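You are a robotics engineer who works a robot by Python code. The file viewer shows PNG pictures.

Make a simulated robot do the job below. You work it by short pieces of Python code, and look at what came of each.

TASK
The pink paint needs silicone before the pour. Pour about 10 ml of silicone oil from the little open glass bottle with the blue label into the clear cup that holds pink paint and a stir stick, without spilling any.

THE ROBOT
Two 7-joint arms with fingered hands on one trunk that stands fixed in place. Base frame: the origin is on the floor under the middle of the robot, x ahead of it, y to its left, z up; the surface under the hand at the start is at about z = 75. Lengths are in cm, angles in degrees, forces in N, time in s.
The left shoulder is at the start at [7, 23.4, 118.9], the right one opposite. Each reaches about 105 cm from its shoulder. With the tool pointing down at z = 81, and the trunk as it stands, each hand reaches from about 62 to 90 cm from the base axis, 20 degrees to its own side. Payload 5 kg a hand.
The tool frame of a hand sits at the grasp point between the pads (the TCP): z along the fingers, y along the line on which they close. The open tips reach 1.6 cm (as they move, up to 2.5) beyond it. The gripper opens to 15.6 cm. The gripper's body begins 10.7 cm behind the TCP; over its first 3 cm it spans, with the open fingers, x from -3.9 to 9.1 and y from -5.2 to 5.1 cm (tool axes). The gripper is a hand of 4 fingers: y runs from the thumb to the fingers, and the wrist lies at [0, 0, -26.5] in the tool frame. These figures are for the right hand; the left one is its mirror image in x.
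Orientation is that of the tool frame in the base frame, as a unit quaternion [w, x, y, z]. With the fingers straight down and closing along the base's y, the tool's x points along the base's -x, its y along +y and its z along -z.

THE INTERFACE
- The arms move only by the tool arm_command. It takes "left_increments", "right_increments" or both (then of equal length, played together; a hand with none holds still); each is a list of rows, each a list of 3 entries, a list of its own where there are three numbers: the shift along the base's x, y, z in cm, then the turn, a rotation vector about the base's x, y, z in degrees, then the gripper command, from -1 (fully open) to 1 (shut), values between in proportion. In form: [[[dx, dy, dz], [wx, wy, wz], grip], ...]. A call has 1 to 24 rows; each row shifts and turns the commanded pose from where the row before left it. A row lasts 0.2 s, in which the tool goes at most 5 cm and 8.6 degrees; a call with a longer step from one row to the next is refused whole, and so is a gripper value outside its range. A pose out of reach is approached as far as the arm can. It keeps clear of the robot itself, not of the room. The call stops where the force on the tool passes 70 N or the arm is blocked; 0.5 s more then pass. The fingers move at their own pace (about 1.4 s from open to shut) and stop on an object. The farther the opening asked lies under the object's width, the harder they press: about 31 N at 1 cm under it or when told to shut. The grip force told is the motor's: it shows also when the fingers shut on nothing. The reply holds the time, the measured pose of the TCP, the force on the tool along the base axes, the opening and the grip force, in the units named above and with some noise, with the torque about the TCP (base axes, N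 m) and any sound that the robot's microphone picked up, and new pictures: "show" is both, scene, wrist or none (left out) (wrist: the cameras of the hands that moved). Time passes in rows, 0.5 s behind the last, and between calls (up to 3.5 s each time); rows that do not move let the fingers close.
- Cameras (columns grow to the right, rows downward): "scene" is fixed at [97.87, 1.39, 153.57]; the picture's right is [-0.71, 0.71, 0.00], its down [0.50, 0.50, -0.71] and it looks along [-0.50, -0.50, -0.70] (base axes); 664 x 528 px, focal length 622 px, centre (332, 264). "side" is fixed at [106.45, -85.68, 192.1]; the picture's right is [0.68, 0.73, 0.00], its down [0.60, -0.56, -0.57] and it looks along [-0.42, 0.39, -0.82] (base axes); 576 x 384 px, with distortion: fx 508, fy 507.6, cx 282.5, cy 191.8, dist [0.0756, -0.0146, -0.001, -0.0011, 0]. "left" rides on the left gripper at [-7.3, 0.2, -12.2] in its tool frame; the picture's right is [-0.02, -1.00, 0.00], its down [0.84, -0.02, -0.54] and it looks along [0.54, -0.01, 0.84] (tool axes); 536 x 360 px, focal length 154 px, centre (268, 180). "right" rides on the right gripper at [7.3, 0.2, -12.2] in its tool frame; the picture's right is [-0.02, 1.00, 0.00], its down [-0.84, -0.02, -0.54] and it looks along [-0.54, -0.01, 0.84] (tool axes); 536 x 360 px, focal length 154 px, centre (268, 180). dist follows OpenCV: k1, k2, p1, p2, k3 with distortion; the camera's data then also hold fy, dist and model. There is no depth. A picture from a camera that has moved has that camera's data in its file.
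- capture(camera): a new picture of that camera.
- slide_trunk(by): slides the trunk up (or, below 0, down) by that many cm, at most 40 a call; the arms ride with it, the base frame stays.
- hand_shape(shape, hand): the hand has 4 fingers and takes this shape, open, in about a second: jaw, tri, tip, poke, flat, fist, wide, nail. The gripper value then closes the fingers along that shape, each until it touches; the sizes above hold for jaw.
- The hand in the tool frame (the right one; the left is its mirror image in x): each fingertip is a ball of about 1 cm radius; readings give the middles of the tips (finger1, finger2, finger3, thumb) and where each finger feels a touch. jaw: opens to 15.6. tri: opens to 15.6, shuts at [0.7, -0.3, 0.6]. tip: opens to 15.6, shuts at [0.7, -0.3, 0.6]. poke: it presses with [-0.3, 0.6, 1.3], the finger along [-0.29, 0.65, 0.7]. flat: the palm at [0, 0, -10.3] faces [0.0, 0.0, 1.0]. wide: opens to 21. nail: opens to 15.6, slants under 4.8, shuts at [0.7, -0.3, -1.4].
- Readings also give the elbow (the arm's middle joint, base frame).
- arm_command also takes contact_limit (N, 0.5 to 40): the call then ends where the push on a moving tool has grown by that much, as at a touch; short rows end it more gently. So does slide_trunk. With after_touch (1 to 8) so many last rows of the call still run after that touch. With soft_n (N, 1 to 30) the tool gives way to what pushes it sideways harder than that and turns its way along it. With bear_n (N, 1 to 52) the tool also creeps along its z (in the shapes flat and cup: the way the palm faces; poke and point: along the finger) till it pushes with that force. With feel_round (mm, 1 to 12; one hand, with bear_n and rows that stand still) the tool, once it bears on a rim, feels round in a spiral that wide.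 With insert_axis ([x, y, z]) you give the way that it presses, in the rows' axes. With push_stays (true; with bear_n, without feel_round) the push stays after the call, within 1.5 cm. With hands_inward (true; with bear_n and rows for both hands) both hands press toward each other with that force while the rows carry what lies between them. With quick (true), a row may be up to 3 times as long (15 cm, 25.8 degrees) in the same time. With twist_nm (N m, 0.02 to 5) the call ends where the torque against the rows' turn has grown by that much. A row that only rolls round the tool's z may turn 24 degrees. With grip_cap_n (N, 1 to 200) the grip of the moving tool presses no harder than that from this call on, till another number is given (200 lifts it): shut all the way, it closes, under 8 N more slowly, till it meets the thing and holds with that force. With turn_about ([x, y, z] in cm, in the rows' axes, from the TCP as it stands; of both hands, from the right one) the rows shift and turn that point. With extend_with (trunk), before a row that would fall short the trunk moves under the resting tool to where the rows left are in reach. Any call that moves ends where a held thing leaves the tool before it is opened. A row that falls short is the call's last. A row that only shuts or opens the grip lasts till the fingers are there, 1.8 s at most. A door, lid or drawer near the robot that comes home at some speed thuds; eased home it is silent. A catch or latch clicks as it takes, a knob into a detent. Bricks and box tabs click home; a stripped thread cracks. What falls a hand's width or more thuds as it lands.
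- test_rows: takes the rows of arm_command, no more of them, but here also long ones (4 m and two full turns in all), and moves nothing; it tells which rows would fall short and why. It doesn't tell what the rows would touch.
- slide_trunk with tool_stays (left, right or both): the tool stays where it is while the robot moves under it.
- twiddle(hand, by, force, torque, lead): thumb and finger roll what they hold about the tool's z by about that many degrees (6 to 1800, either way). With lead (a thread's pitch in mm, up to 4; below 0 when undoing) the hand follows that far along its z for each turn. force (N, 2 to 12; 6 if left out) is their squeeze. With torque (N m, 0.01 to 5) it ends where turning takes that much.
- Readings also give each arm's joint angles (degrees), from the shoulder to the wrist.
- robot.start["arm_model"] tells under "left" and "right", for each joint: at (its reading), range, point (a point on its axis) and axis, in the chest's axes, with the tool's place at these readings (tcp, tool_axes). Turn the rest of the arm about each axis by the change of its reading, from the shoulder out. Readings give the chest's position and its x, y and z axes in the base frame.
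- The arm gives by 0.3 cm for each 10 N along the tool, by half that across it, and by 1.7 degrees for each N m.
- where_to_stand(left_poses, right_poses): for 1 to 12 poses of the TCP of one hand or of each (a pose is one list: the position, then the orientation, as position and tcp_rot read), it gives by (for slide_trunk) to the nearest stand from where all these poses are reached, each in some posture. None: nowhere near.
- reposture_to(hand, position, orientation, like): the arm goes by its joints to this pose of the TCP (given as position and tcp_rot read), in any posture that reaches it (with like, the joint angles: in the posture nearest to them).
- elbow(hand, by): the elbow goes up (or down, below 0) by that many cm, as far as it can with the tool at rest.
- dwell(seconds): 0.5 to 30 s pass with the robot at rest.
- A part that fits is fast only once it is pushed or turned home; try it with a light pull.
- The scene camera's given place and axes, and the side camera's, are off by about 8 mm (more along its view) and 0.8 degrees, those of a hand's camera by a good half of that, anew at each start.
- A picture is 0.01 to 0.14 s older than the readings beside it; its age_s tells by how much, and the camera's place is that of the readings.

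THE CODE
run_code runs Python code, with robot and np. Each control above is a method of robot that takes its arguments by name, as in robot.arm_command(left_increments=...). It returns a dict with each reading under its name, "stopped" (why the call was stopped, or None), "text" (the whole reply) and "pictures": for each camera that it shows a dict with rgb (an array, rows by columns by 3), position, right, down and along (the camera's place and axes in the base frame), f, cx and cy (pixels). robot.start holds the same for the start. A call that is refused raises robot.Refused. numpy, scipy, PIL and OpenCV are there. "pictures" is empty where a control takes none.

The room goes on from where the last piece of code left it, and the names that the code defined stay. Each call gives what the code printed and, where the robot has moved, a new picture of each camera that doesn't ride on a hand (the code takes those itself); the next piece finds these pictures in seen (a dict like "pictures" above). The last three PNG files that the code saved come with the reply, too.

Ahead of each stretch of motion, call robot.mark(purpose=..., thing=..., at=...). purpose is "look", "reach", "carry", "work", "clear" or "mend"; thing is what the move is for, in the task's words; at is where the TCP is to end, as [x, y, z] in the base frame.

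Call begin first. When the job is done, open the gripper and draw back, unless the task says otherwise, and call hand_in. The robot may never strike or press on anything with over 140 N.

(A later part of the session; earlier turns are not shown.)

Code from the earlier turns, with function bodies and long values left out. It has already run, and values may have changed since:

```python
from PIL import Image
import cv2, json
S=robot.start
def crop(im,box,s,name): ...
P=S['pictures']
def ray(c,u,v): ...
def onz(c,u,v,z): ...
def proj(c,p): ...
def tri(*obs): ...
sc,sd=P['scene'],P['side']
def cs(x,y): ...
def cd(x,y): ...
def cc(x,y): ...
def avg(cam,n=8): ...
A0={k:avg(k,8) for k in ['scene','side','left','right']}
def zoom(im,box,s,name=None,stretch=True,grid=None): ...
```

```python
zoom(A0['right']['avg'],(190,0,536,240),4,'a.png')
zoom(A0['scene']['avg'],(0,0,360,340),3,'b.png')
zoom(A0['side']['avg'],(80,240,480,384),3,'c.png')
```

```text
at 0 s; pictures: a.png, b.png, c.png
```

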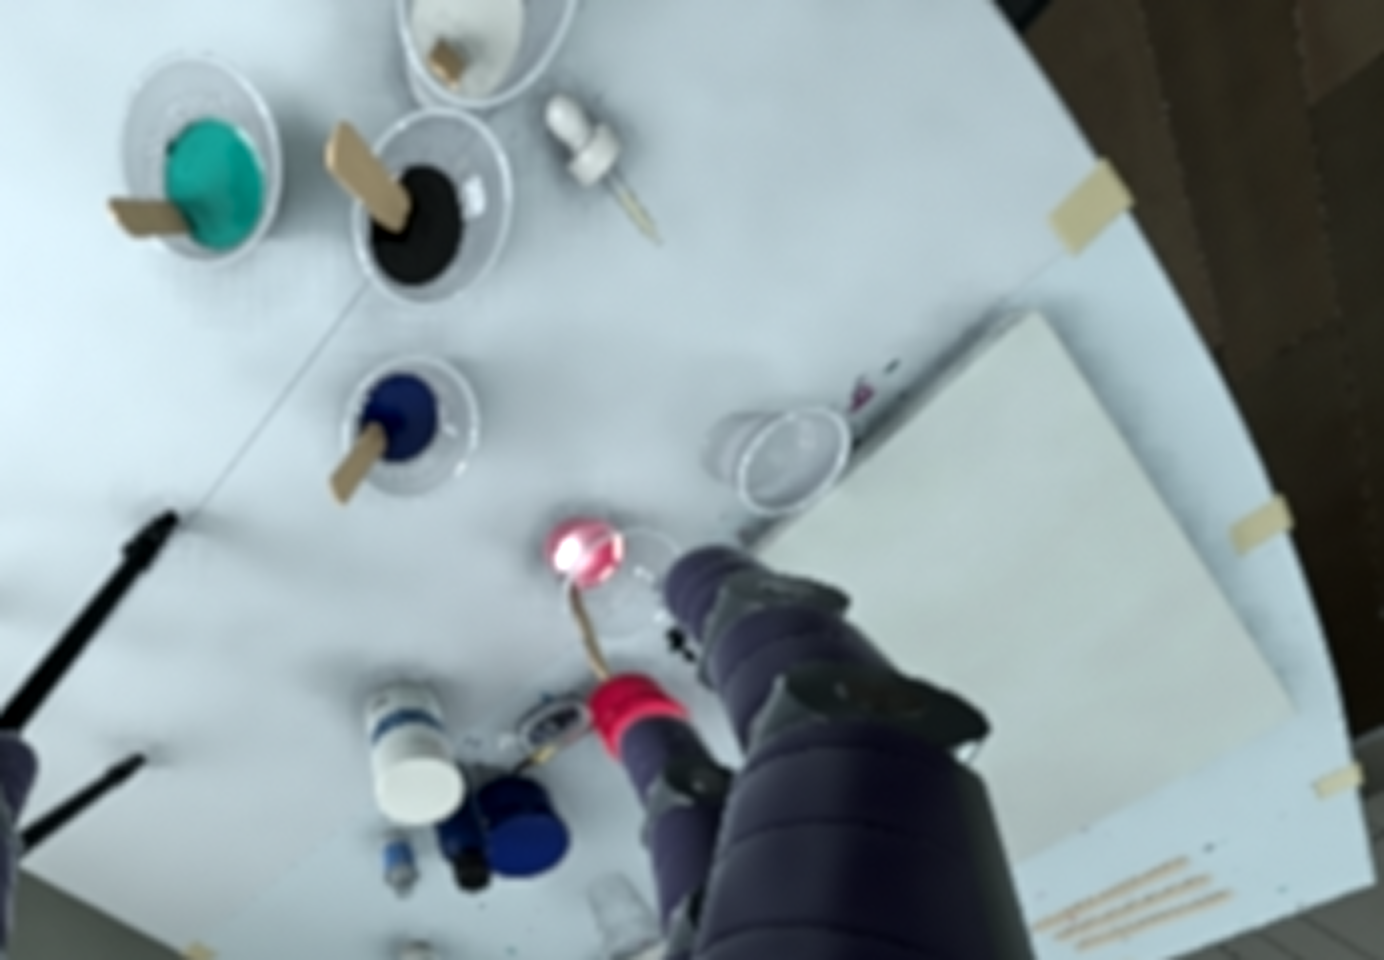

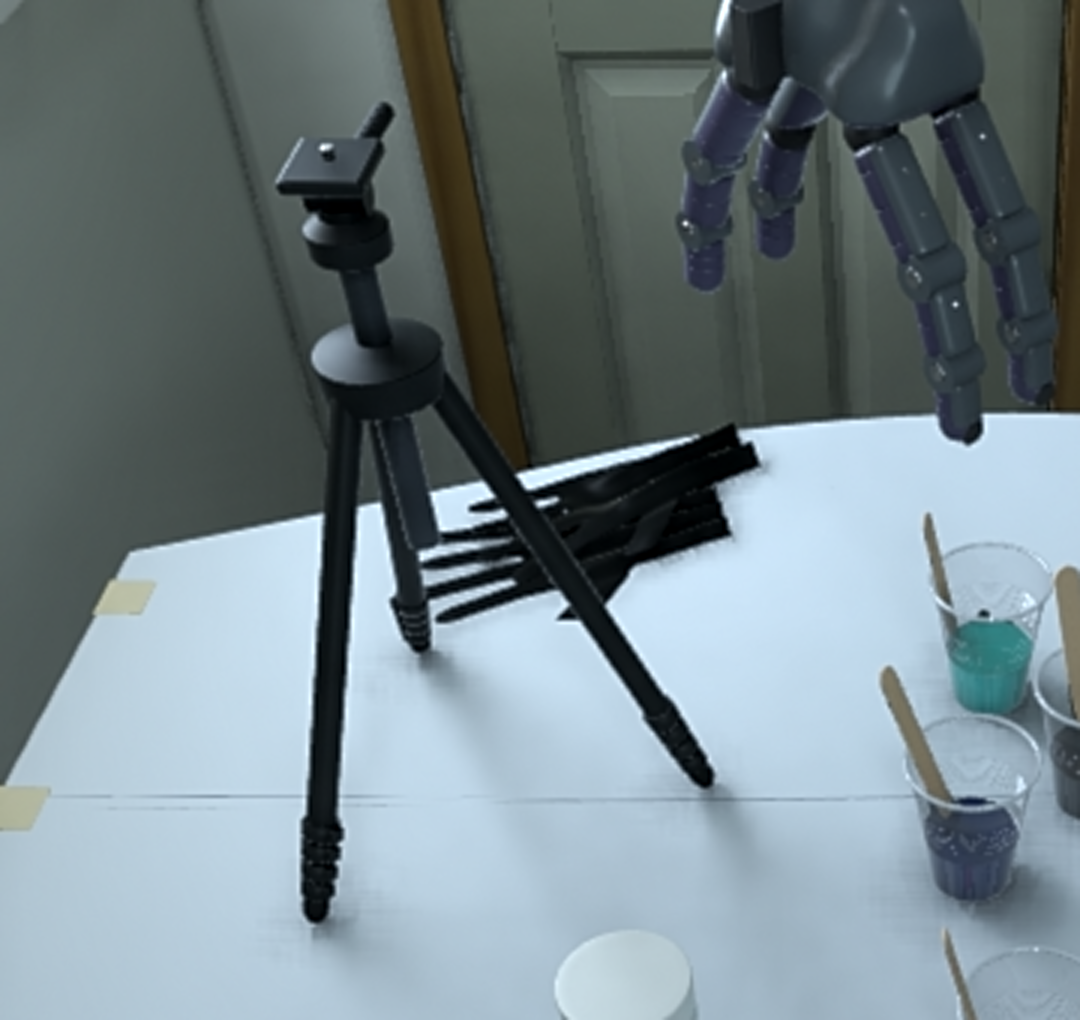

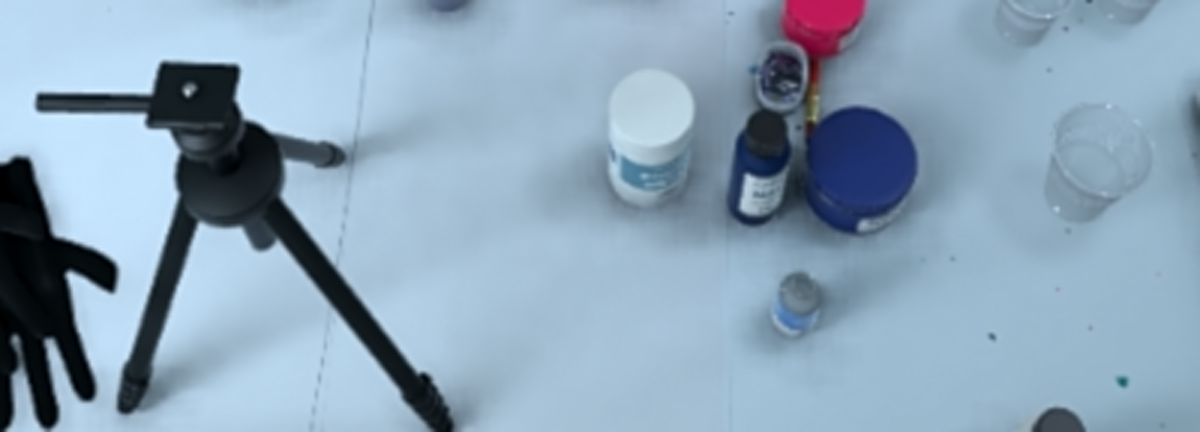

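```python
from scipy.optimize import least_squares
from scipy.spatial.transform import Rotation as Rot
def Z(cam,x0,y0,s): return lambda x,y:(cam,x0+x/s-.5,y0+y/s-.5)
s1=Z('scene',280,160,4); d1=Z('side',140,120,5); l1=Z('left',240,0,5); r1=Z('right',190,0,4); s2=Z('scene',0,0,3); d2=Z('side',80,240,3)
s0=Z('scene',80,290,5); d0=Z('side',260,170,5); r2=Z('right',265,160,8); sb=Z('scene',95,400,16); db=Z('side',325,320,22); l0=Z('left',0,0,2); dd=Z('side',0,0,2)
obs={
'T tapeA1':[s1(1073,946),d1(855,108),l1(159,778),r1(1048,218)],
'T tapeA2':[s1(1113,1027),d1(914,103),l1(122,750),r1(1076,254)],
'T tapeB2':[s1(801,439),d1(400,162),l1(427,955)],
'T tapeB1':[s1(775,386),d1(340,170),l1(456,973)],
'canv1':[s1(1016,977),d1(912,129),l1(173,726),r1(1038,313)],
'canv2':[s1(329,1053),d1(967,496),l1(486,369)],
'canv3':[dd(985,268),r1(1295,710),l0(186,8)],
'T spot1':[s1(831,977),d1(878,232),l1(248,674),r1(892,367)],
'T spot2':[s1(400,1020),d1(911,468),l1(449,454)],
'T spot3':[s1(140,1028),d1(918,623),l1(603,303)],
'T spot4':[s0(718,652),l1(876,38)],
'T spot5':[s0(730,679),l1(860,26)],
'T spot6':[s0(337,1143),d0(753,911),r2(364,531)],
'T spot7':[d2(1122,381),r2(423,621)],
'droptip':[s1(581,594),d1(552,314),l1(497,790),r1(659,241)],
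'whitetop':[s0(640,188),d0(187,530),r2(241,301)],
'darktop':[s0(498,393),d0(378,562),r2(345,474)],
'bluetop':[s0(557,838),d0(537,613),r2(446,408)],
'pinkjar':[s1(106,1142),d1(1075,594),l1(612,97)],
'pinkrim':[s1(262,704),d1(778,453),l1(690,503)],
'smallrim':[s1(585,792),d1(822,294),l1(438,630),r1(793,460)],
'bluerim':[s1(177,378),d1(431,493),r1(411,425)],
'blackrim':[s1(347,274),d1(322,368),r1(433,205)],
'greenrim':[s1(203,134),d1(118,465),r1(201,160)],
'pinkstick':[s1(140,599),l1(880,435)],
'bluestick':[s1(63,249),l1(1069,706),r1(337,492)],
'greenstick':[s1(117,44),l1(1070,906),r1(112,210)],
'blackstick':[s1(304,115),d1(208,343),r1(333,143)],
'bottletop':[sb(297,255),db(482,340),r2(206,498)],
'tripodscrew':[s2(327,151),d2(189,89)],
'tripodhandle':[s2(385,108),d2(40,102)],
'foot1':[s2(706,778),d2(336,155),l1(1078,574),r1(171,519)],
'foot2':[s2(316,912),r1(138,762)],
'foot3':[s2(421,644),d2(127,405)],
}
names=list(obs); cams=['scene','side','left','right']
def adj(c,p):
    c=dict(c); R=Rot.from_rotvec(np.radians(p[3:6])).as_matrix()
    c['position']=np.array(c['position'])+p[:3]
    for k in ['right','down','along']: c[k]=R@np.array(c[k])
    return c
X0=np.array([tri(*[(A0[c],u,v) for c,u,v in obs[n]])[0] for n in names])
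def res(x):
    C={c:adj(A0[c],x[6*i:6*i+6]) for i,c in enumerate(cams)}
    X=x[25:].reshape(-1,3); r=[]
    for i,c in enumerate(cams):
        s=1 if i<2 else .55
        r+=list(x[6*i:6*i+3]/(.55*s))+list(x[6*i+3:6*i+6]/(.5*s))
    r.append((x[24]-75)/.5)
    for n,p in zip(names,X):
        for c,u,v in obs[n]: r+=list((proj(C[c],p)-[u,v])/.5)
        if n[0]=='T': r.append((p[2]-x[24])/.05)
    return np.array(r)
sol=least_squares(res,np.r_[np.zeros(24),75,X0.ravel()],loss='soft_l1')
print(sol.x[:24].reshape(4,6).round(2),sol.x[24])
C={c:adj(A0[c],sol.x[6*i:6*i+6]) for i,c in enumerate(cams)}
PT=dict(zip(names,sol.x[25:].reshape(-1,3)))
for n in names: print(n,PT[n].round(2),[round(float(np.linalg.norm(proj(C[c],PT[n])-[u,v])),1) for c,u,v in obs[n]])
```

```text
[[ 1.07  0.47  0.79  0.66  0.49 -0.05]
 [-0.66  0.31 -0.75  0.21  0.06  0.37]
 [-0.1  -0.11  0.59 -0.22  0.03  0.19]
 [ 0.08 -0.09 -0.15 -0.19 -0.03 -0.66]] 74.41541820897586
T tapeA1 [ 37.75 -11.36  74.42] [0.0, 0.3, 0.2, 0.3]
T tapeA2 [39.73 -8.48 74.41] [0.3, 0.1, 0.5, 0.4]
T tapeB2 [ 22.65 -34.36  74.42] [0.5, 0.4, 0.7]
T tapeB1 [ 20.69 -37.27  74.41] [0.2, 0.1, 0.7]
canv1 [ 42.57 -11.72  77.19] [0.7, 0.4, 0.7, 0.2]
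canv2 [ 62.17 -27.24  76.61] [0.2, 0.5, 0.4]
canv3 [72.98 29.02 76.27] [0.1, 0.2, 0.1]
T spot1 [ 45.39 -17.01  74.42] [0.2, 0.1, 0.5, 0.1]
T spot2 [ 58.22 -27.13  74.41] [0.2, 0.2, 0.2]
T spot3 [ 65.24 -33.6   74.41] [0.2, 0.1, 0.3]
T spot4 [ 75.1  -42.56  74.42] [0.2, 0.2]
T spot5 [ 75.42 -41.62  74.42] [0.2, 0.3]
T spot6 [ 91.13 -38.21  74.42] [1.8, 33.1, 11.6]
T spot7 [106.76 -34.07  74.41] [0.1, 0.2]
droptip [ 38.09 -35.04  75.61] [0.3, 1.6, 0.4, 0.4]
whitetop [ 71.12 -49.    86.52] [0.1, 0.2, 0.5]
darktop [ 78.59 -44.64  88.46] [0.3, 0.4, 0.5]
bluetop [ 83.17 -37.79  80.43] [0.2, 0.2, 0.6]
pinkjar [ 71.37 -28.9   79.93] [0.2, 0.7, 0.5]
pinkrim [ 56.8  -36.    83.71] [0.2, 0.1, 0.2]
smallrim [ 49.86 -26.22  81.24] [0.1, 0.1, 0.5, 0.5]
bluerim [ 46.73 -50.4   83.39] [0.6, 0.3, 0.5]
blackrim [ 36.98 -49.82  83.46] [0.7, 0.4, 0.5]
greenrim [ 34.9  -60.85  83.64] [0.2, 0.5, 0.1]
pinkstick [ 59.86 -39.08  89.36] [0.2, 0.3]
bluestick [ 48.95 -54.82  88.97] [0.1, 0.5, 0.2]
greenstick [ 37.06 -64.26  88.01] [0.4, 0.1, 0.4]
blackstick [ 35.35 -54.66  88.48] [1.3, 0.3, 0.7]
bottletop [ 87.2  -49.12  81.84] [0.2, 0.2, 0.6]
tripodscrew [ 62.46 -76.82 114.69] [0.3, 0.4]
tripodhandle [ 56.15 -83.02 112.59] [0.5, 0.7]
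foot1 [ 53.13 -66.94  75.13] [0.3, 0.4, 0.5, 1.3]
foot2 [ 75.73 -73.59  75.39] [0.2, 0.6]
foot3 [ 58.52 -89.75  75.06] [0.0, 0.0]
at 0 s; pictures: none, as the robot has not moved
```

```python
def Rq(q): return Rot.from_quat([q[1],q[2],q[3],q[0]]).as_matrix()
def qR(R):
    q=Rot.from_matrix(R).as_quat(); return [float(q[3]),float(q[0]),float(q[1]),float(q[2])]
def tips(r,h): return np.array(r[h+'_position'])+np.array(r[h+'_fingertips'])@Rq(r[h+'_tcp_rot']).T
del obs['T spot6']
names=list(obs)
X0=np.array([PT[n] for n in names])
sol=least_squares(res,np.r_[np.zeros(24),75,X0.ravel()],loss='soft_l1')
print(sol.x[:24].reshape(4,6).round(2),sol.x[24])
C={c:adj(A0[c],sol.x[6*i:6*i+6]) for i,c in enumerate(cams)}
PT=dict(zip(names,sol.x[25:].reshape(-1,3)))
for n in ['bottletop','pinkrim','whitetop','darktop']: print(n,PT[n].round(2))
def over(c,box,s,name,pts=(),circ=(),lines=(),key='avg'):
    a=zoom(c[key] if key in c else c['rgb'],box,s); a=np.ascontiguousarray(a)
    f=lambda uv:((np.atleast_2d(uv)+.5-box[:2])*s-.5)
    for p,r in pts:
        uv=f(proj(c,p))[0]; d=(np.array(p)-c['position'])@c['along']
        cv2.circle(a,tuple(int(round(t)) for t in uv),max(2,int(r*c['f']/d*s)),(255,255,0),1)
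    for L in lines:
        cv2.polylines(a,[f(proj(c,L)).round().astype(np.int32)],False,(255,0,0),1)
    Image.fromarray(a).save(name)
T=[(p,1) for h in ['left','right'] for p in tips(S,h)]
print(np.array([t[0] for t in T]).round(1))
over(C['scene'],(200,0,664,400),3,'a.png',T)
over(C['side'],(130,0,440,230),4,'b.png',T)
```

```text
[[ 1.09  0.52  0.6   0.61  0.57 -0.02]
 [-0.6   0.37 -0.63  0.17  0.05  0.39]
 [-0.08 -0.14  0.58 -0.2   0.05  0.18]
 [ 0.05 -0.09 -0.14 -0.19 -0.07 -0.68]] 74.44100392781155
bottletop [ 87.19 -49.09  81.81]
pinkrim [ 56.81 -35.99  83.7 ]
whitetop [ 71.12 -48.97  86.5 ]
darktop [ 78.59 -44.6   88.43]
[[ 54.9  -0.4 111.9]
 [ 50.5  -0.5 111.9]
 [ 50.5 -18.  112. ]
 [ 54.9 -18.1 112. ]
 [ 46.6 -46.9 109.6]
 [ 51.  -46.9 109.7]
 [ 51.  -64.3 109.6]
 [ 46.6 -64.4 109.6]]
at 0 s; pictures: a.png, b.png
```

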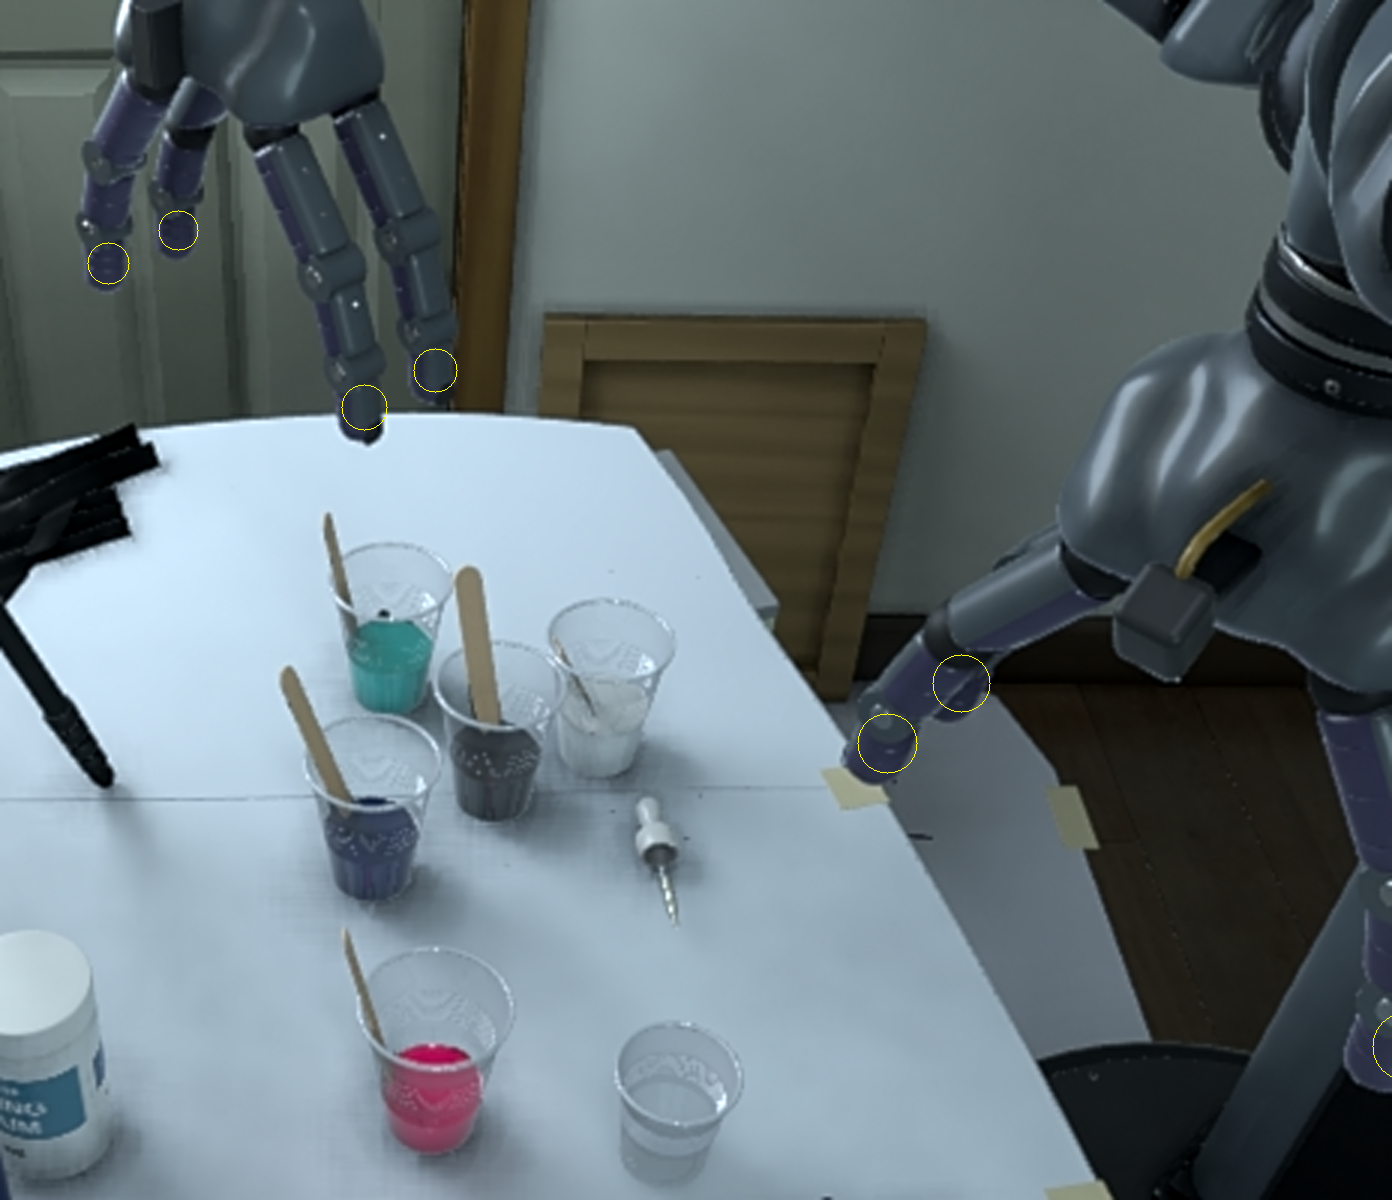

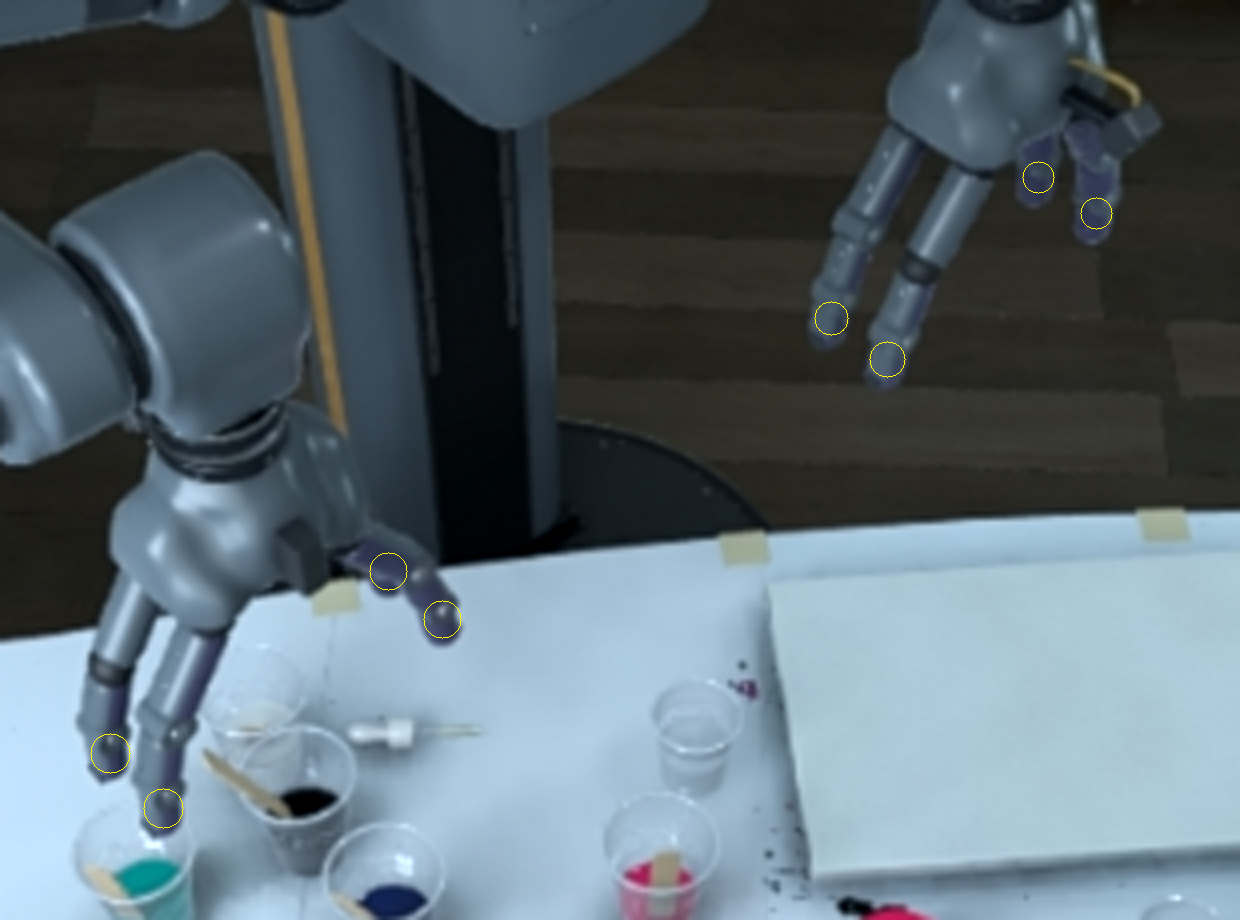

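```python
over(C['left'],(100,100,440,300),4,'a.png',T[:4])
over(C['right'],(100,100,440,300),4,'b.png',T[4:])
print(S['text'])
```

```text
t: 0.0
left_position: [52.7, -9.24, 112.53]
left_tcp_rot: [0.001, 0.0, 1.0, -0.001]
left_ft_force: [0.4, 0.5, -0.4]
left_ft_torque: [0.0, 0.02, 0.0]
left_width: 15.6
left_grip_force: 0.0
left_shape: jaw
left_fingertips: [[-2.17, 8.87, 0.59], [2.18, 8.77, 0.56], [2.16, -8.76, 0.59], [-2.21, -8.82, 0.59]]
left_joint angles: [108.5, 16.5, -86.8, 81.3, -73.5, 100.8, -23.1]
left_elbow: [39.83, 30.19, 130.08]
right_position: [48.79, -55.63, 110.25]
right_tcp_rot: [0.0, 0.0, 1.0, 0.0]
right_ft_force: [-0.8, 0.1, 0.7]
right_ft_torque: [0.01, -0.01, 0.01]
right_width: 15.57
right_grip_force: 0.0
right_shape: jaw
right_fingertips: [[2.19, 8.69, 0.62], [-2.18, 8.7, 0.57], [-2.16, -8.68, 0.69], [2.21, -8.72, 0.6]]
right_joint angles: [19.0, 104.9, -8.6, 89.7, -75.7, 100.7, 87.5]
right_elbow: [7.15, -57.37, 127.94]
trunk travel left (down, up): [-57.5, 36.5]
chest position: [-0.0, -0.09, 119.04]
chest axes: [[1.0, 0.0002, -0.0001], [-0.0002, 1.0, 0.0003], [0.0001, -0.0003, 1.0]]
at 0 s; pictures: a.png, b.png
```

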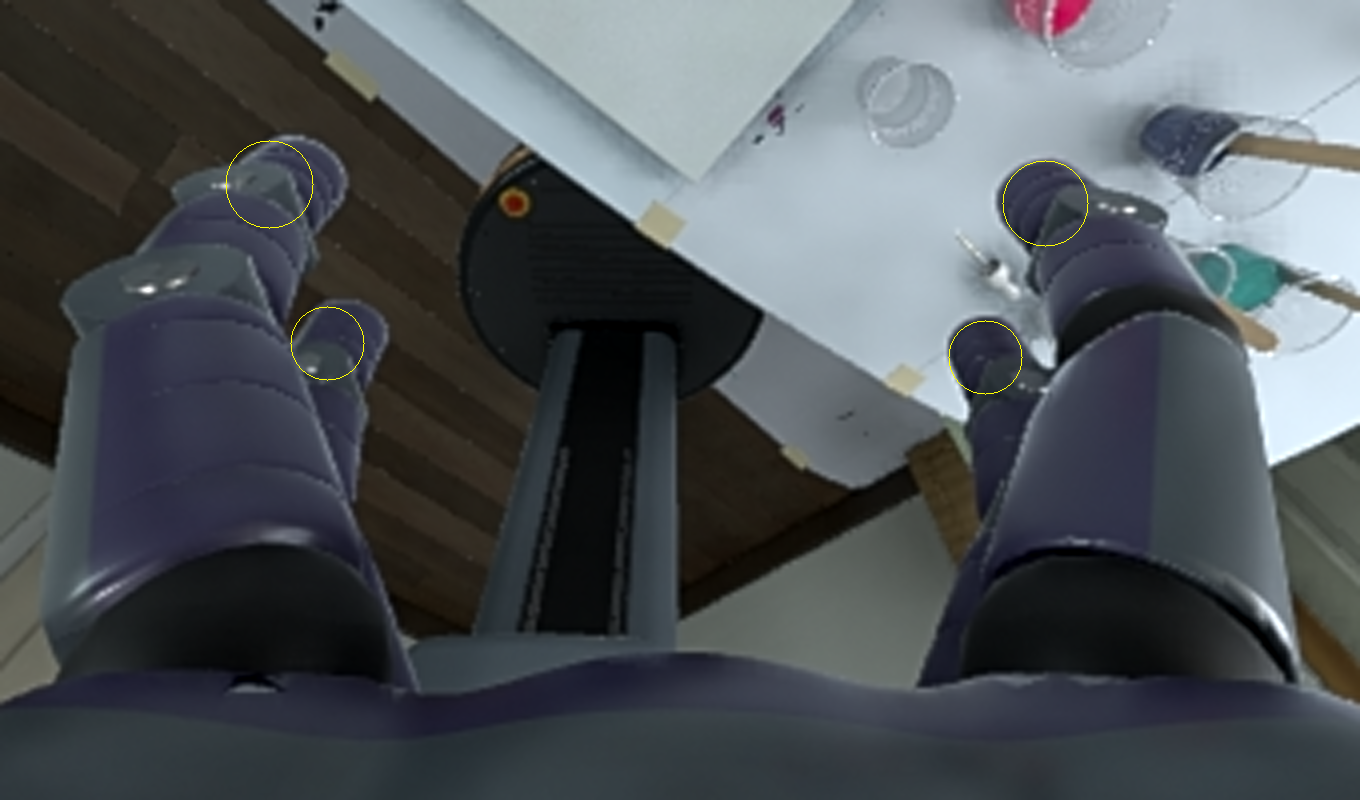

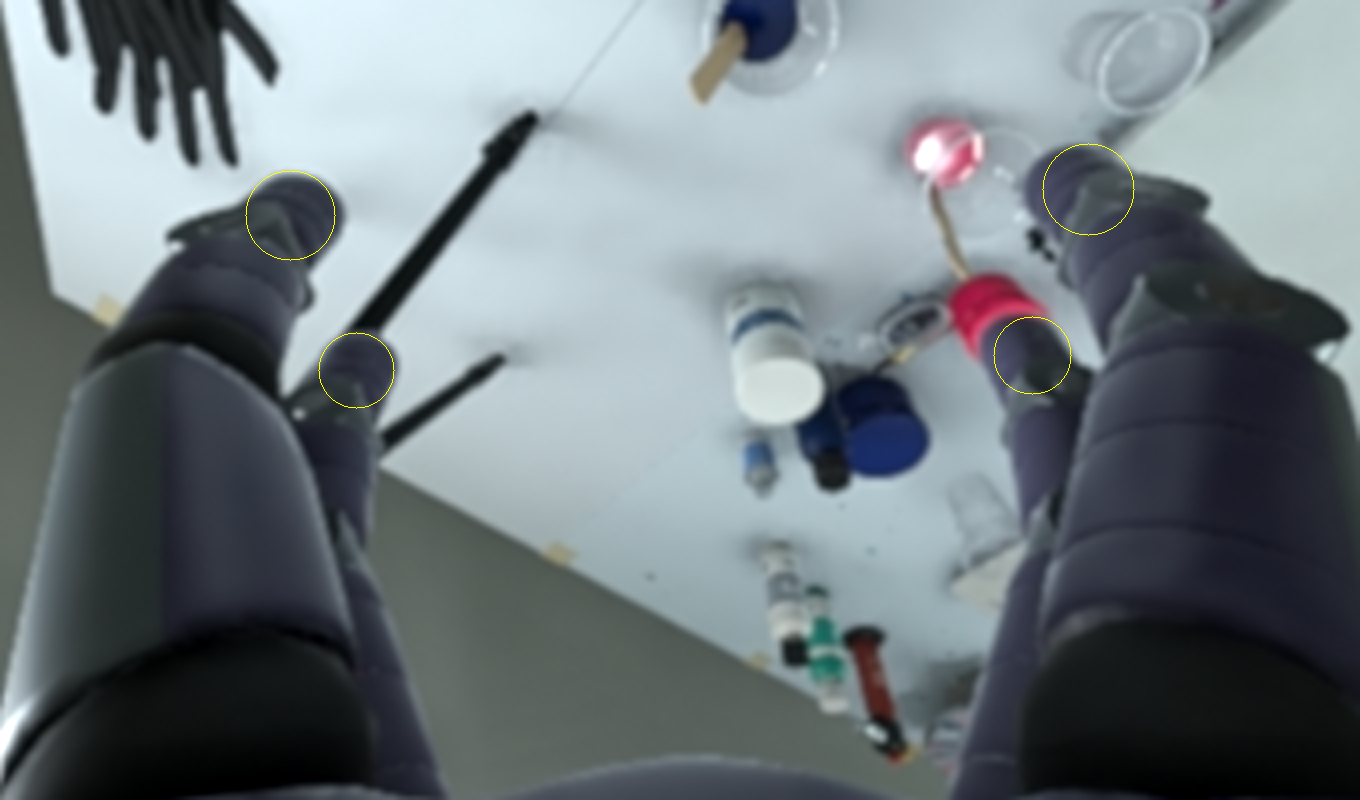

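```python
print('box on hand',tri((C['scene'],*s2(757,45)[1:]),(C['side'],*d1(325,95)[1:])))
print('far bottle base',onz(C['right'],*r2(240,625)[1:],74.45), 'top',tri((C['right'],*r2(270,835)[1:]),(C['side'],*d2(1059,428)[1:])))
print('green base',onz(C['right'],*r2(312,710)[1:],74.45),'red',onz(C['right'],*r2(408,795)[1:],74.45))
print('hub',tri((C['scene'],*s2(377,355)[1:]),(C['side'],*d2(230,168)[1:])))
def circle(c,r,z,n=60):
    t=np.linspace(0,2*np.pi,n); return np.c_[c[0]+r*np.cos(t),c[1]+r*np.sin(t),np.full(n,z)]
TZ=74.44
B=PT['bottletop'][:2]
L=[circle(B,r,TZ+h) for r,h in [(1.65,0),(1.65,2.0),(1.65,4.9),(0.95,7.4)]]
L+=[circle(PT['darktop'],r,z) for r,z in [(1.5,88.43),(2.1,85),(2.1,TZ)]]+[circle(PT['whitetop'],r,z) for r,z in [(3.1,86.5),(3.1,TZ)]]
over(C['scene'],(95,300,250,465),7,'a.png',lines=L)
over(C['scene'],(95,400,150,465),16,'b.png',lines=L)
Cc=PT['pinkrim'][:2]
over(C['scene'],(305,300,385,395),11,'c.png',lines=[circle(Cc,3.7,83.7),circle(Cc,2.2,TZ),circle(Cc,2.55,TZ+2.5)])
```

```text
box on hand (array([ 53.55, -55.82, 123.49]), [0.17, 0.17])
far bottle base [106.79811229 -45.17071064  74.45      ] top (array([105.79, -45.5 ,  87.86]), [0.07, 0.07])
green base [115.72902671 -39.97862     74.45      ] red [125.91096058 -32.42174153  74.45      ]
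hub (array([ 62.56, -76.73, 104.05]), [0.05, 0.05])
at 0 s; pictures: a.png, b.png, c.png
```

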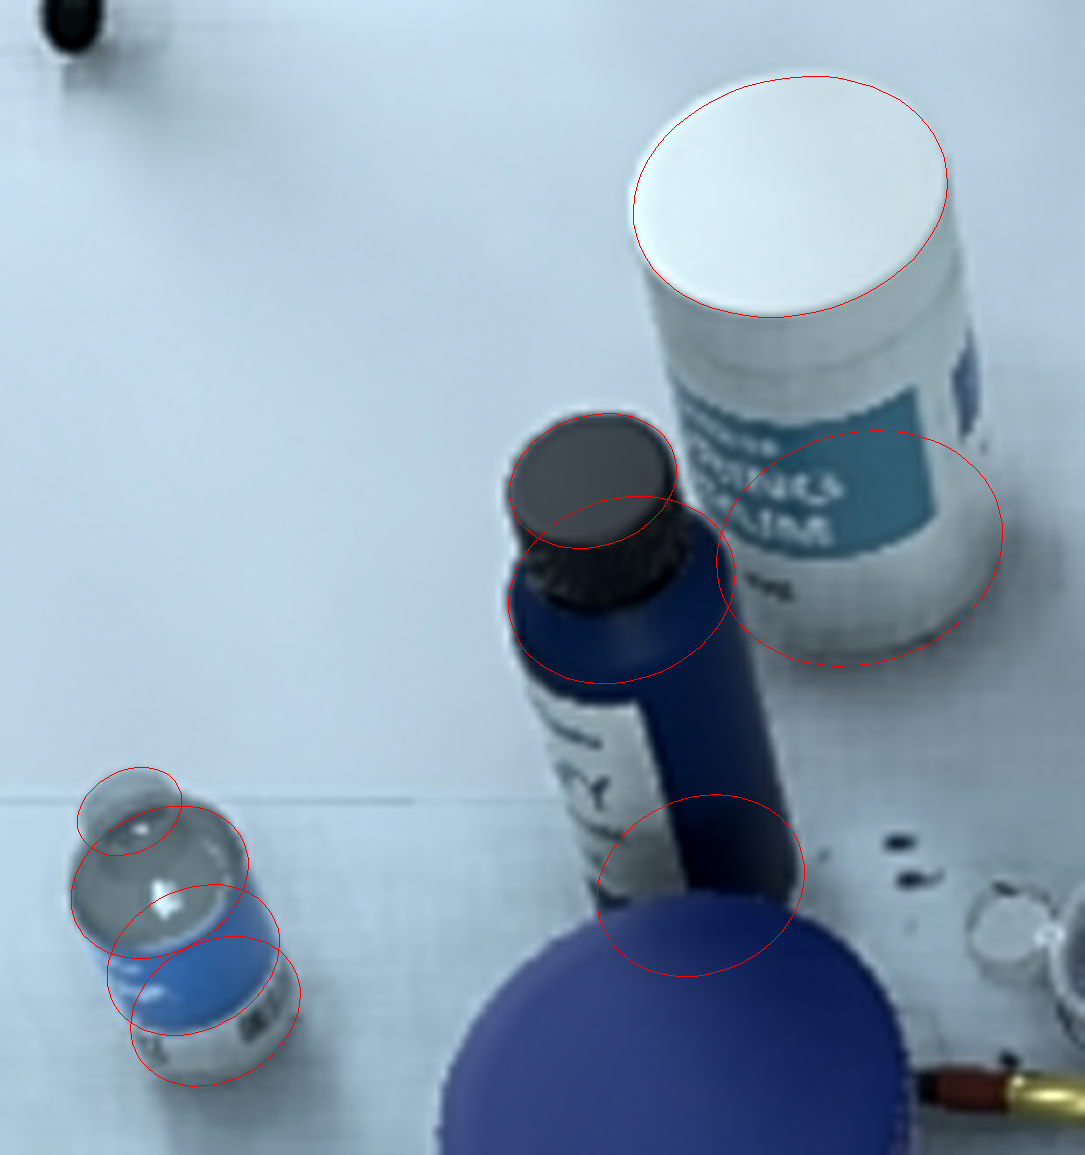

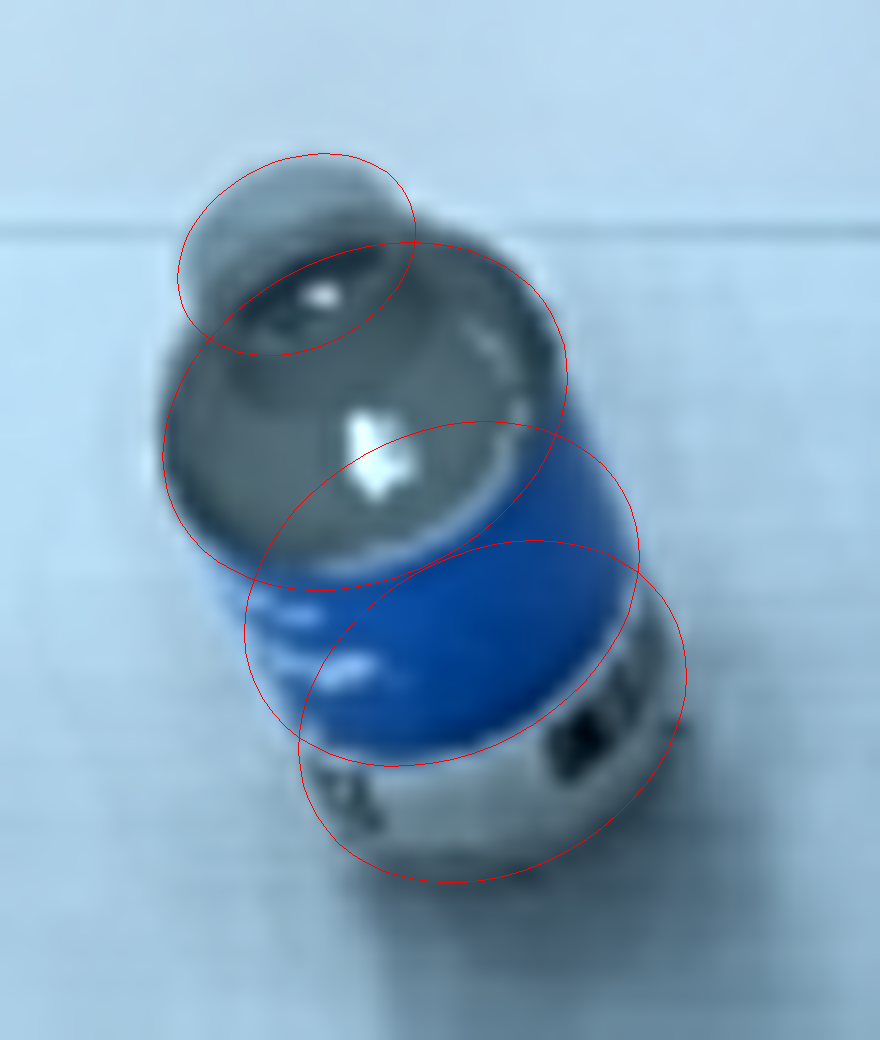

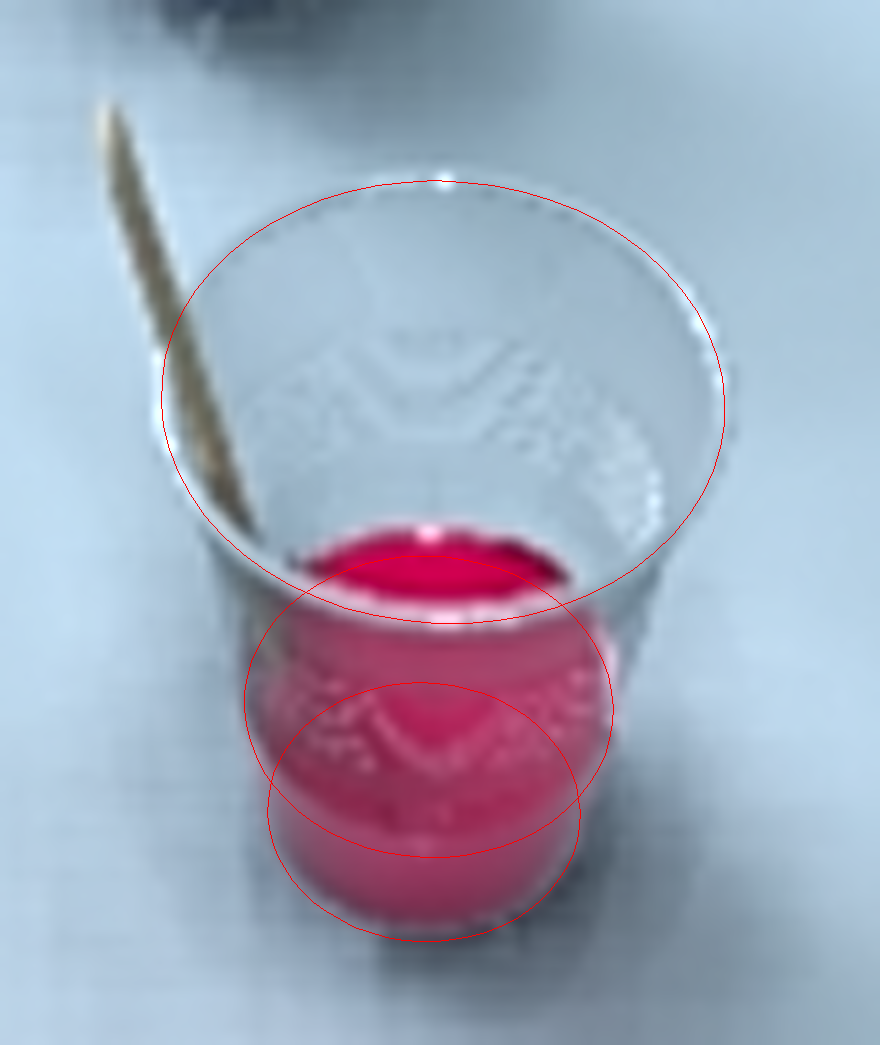

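```python
AM=S['arm_model']['right']
q0=np.array(AM['at']);rng=np.array(AM['range']);JP=np.array(AM['point']);JA=np.array(AM['axis']);JA/=np.linalg.norm(JA,axis=1)[:,None]
def fk(q,chest):
    R=np.eye(3);t=np.zeros(3);pts=[]
    for i in range(7):
        pts.append(R@JP[i]+t)
        Ri=Rot.from_rotvec(JA[i]*np.radians(q[i]-q0[i])).as_matrix()
        t=R@(JP[i]-Ri@JP[i])+t; R=R@Ri
    return R@np.array(AM['tcp'])+t+chest, R@np.array(AM['tool_axes']).T, np.array(pts)+chest
CH=np.array(S['chest position'])
print(fk(q0,CH))
def Rt(az,th):
    a,t=np.radians([az,th]); f=np.array([np.cos(a),np.sin(a),0]);u=np.array([0,0,1.])
    z=f*np.cos(t)-u*np.sin(t); x=f*np.sin(t)+u*np.cos(t); return np.c_[x,np.cross(z,x),z]
def ik(p,R,chest,qi,w=0.002):
    def f(q):
        P_,R_,_=fk(q,chest); return np.r_[P_-p,np.degrees(Rot.from_matrix(R_@R.T).as_rotvec())*.5,(q-qi)*w]
    s=least_squares(f,np.clip(qi,rng[:,0]+1.01,rng[:,1]-1.01),bounds=(rng[:,0]+1,rng[:,1]-1)); return s.x,np.linalg.norm(s.fun[:6])
for az,th in [(35,30),(40,30),(45,30),(40,25),(45,25),(40,35),(35,40)]:
    R=Rt(az,th);p=np.r_[B,77.9]-0.6*R[:,2]
    W=p-26.5*R[:,2]
    print(az,th,'wrist',W.round(1),'dist',[round(np.linalg.norm(W-[7,-23.4,z]),1) for z in (119,110,105,100)],robot.where_to_stand(right_poses=[list(map(float,p))+qR(R)]))
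```

```text
(array([ 48.76, -55.71, 110.42]), array([[-1.e+00, -2.e-04,  1.e-04],
       [-2.e-04,  1.e+00, -3.e-04],
       [-1.e-04, -3.e-04, -1.e+00]]), array([[  6.98, -15.76, 119.05],
       [  6.98, -23.42, 119.05],
       [  6.1 , -33.61, 121.62],
       [  7.27, -57.51, 128.2 ],
       [ 20.25, -61.25, 131.52],
       [ 48.75, -55.7 , 136.88],
       [ 48.75, -55.7 , 131.38]]))
35 30 wrist [ 68.  -62.5  91.4] dist [np.float64(77.5), np.float64(74.8), np.float64(73.7), np.float64(73.0)] {'stopped': None, 'text': 'by: -20.0', 'by': -20.0, 'pictures': {}}
40 30 wrist [ 69.2 -64.2  91.4] dist [np.float64(79.3), np.float64(76.7), np.float64(75.6), np.float64(74.9)] {'stopped': None, 'text': 'by: -20.0', 'by': -20.0, 'pictures': {}}
45 30 wrist [ 70.6 -65.7  91.4] dist [np.float64(81.2), np.float64(78.6), np.float64(77.6), np.float64(76.8)] {'stopped': None, 'text': 'by: None', 'by': None, 'pictures': {}}
40 25 wrist [ 68.4 -64.9  89.4] dist [np.float64(79.8), np.float64(76.9), np.float64(75.7), np.float64(74.8)] {'stopped': None, 'text': 'by: -20.0', 'by': -20.0, 'pictures': {}}
45 25 wrist [ 69.8 -66.5  89.4] dist [np.float64(81.7), np.float64(78.9), np.float64(77.7), np.float64(76.9)] {'stopped': None, 'text': 'by: None', 'by': None, 'pictures': {}}
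40 35 wrist [ 70.2 -63.4  93.4] dist [np.float64(79.0), np.float64(76.6), np.float64(75.6), np.float64(75.0)] {'stopped': None, 'text': 'by: None', 'by': None, 'pictures': {}}
35 40 wrist [ 70.2 -61.   95.3] dist [np.float64(77.2), np.float64(75.0), np.float64(74.2), np.float64(73.7)] {'stopped': None, 'text': 'by: -20.0', 'by': -20.0, 'pictures': {}}
at 0 s; pictures: scene, side
```

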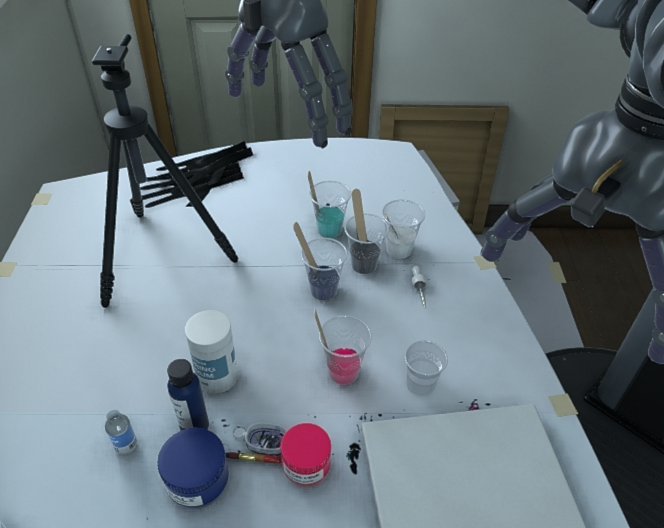

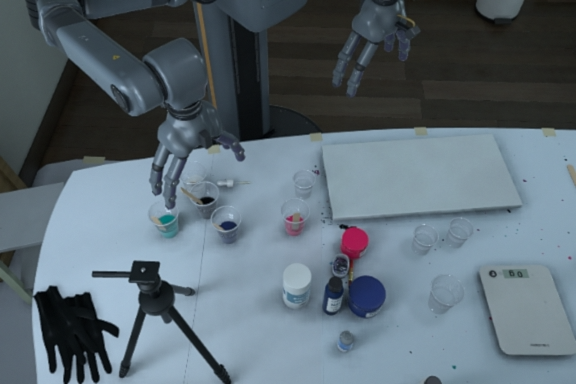

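```python
zoom(A0['scene']['avg'],(215,0,365,155),7,'a.png')
def onplane(c,u,v,p0,n):
    o,d=ray(c,u,v); return o+d*((np.array(p0)-o)@n)/(d@n)
Rr=Rq(S['right_tcp_rot']);pr=np.array(S['right_position'])
for n,xy in dict(b2=(870,135),pip2=(935,275),dip2=(953,368),end2=(962,440),b3=(738,85),pip3=(712,158),dip3=(704,226),end3=(705,290)).items():
    p=onplane(C['scene'],*s2(*xy)[1:],[51,0,0],np.array([1.,0,0])); print(n,((p-pr)@Rr).round(2))
for e in [2,5,10,15,20,25,30]:
    q=q0.copy();q[3]=e; P_,R_,pts=fk(q,CH); print(e,np.linalg.norm(pts[5]-pts[1]).round(2))
```

```text
b2 [-2.21  3.25 -9.77]
pip2 [-2.21  6.98 -5.03]
dip2 [-2.21  8.03 -1.11]
end2 [-2.21  8.58  2.24]
b3 [-2.21 -5.16 -9.11]
pip3 [-2.21 -7.53 -4.99]
dip3 [-2.21 -8.67 -1.24]
end3 [-2.21 -9.13  2.27]
2 77.7
5 77.65
10 77.46
15 77.12
20 76.63
25 76.0
30 75.23
at 0 s; pictures: a.png
```

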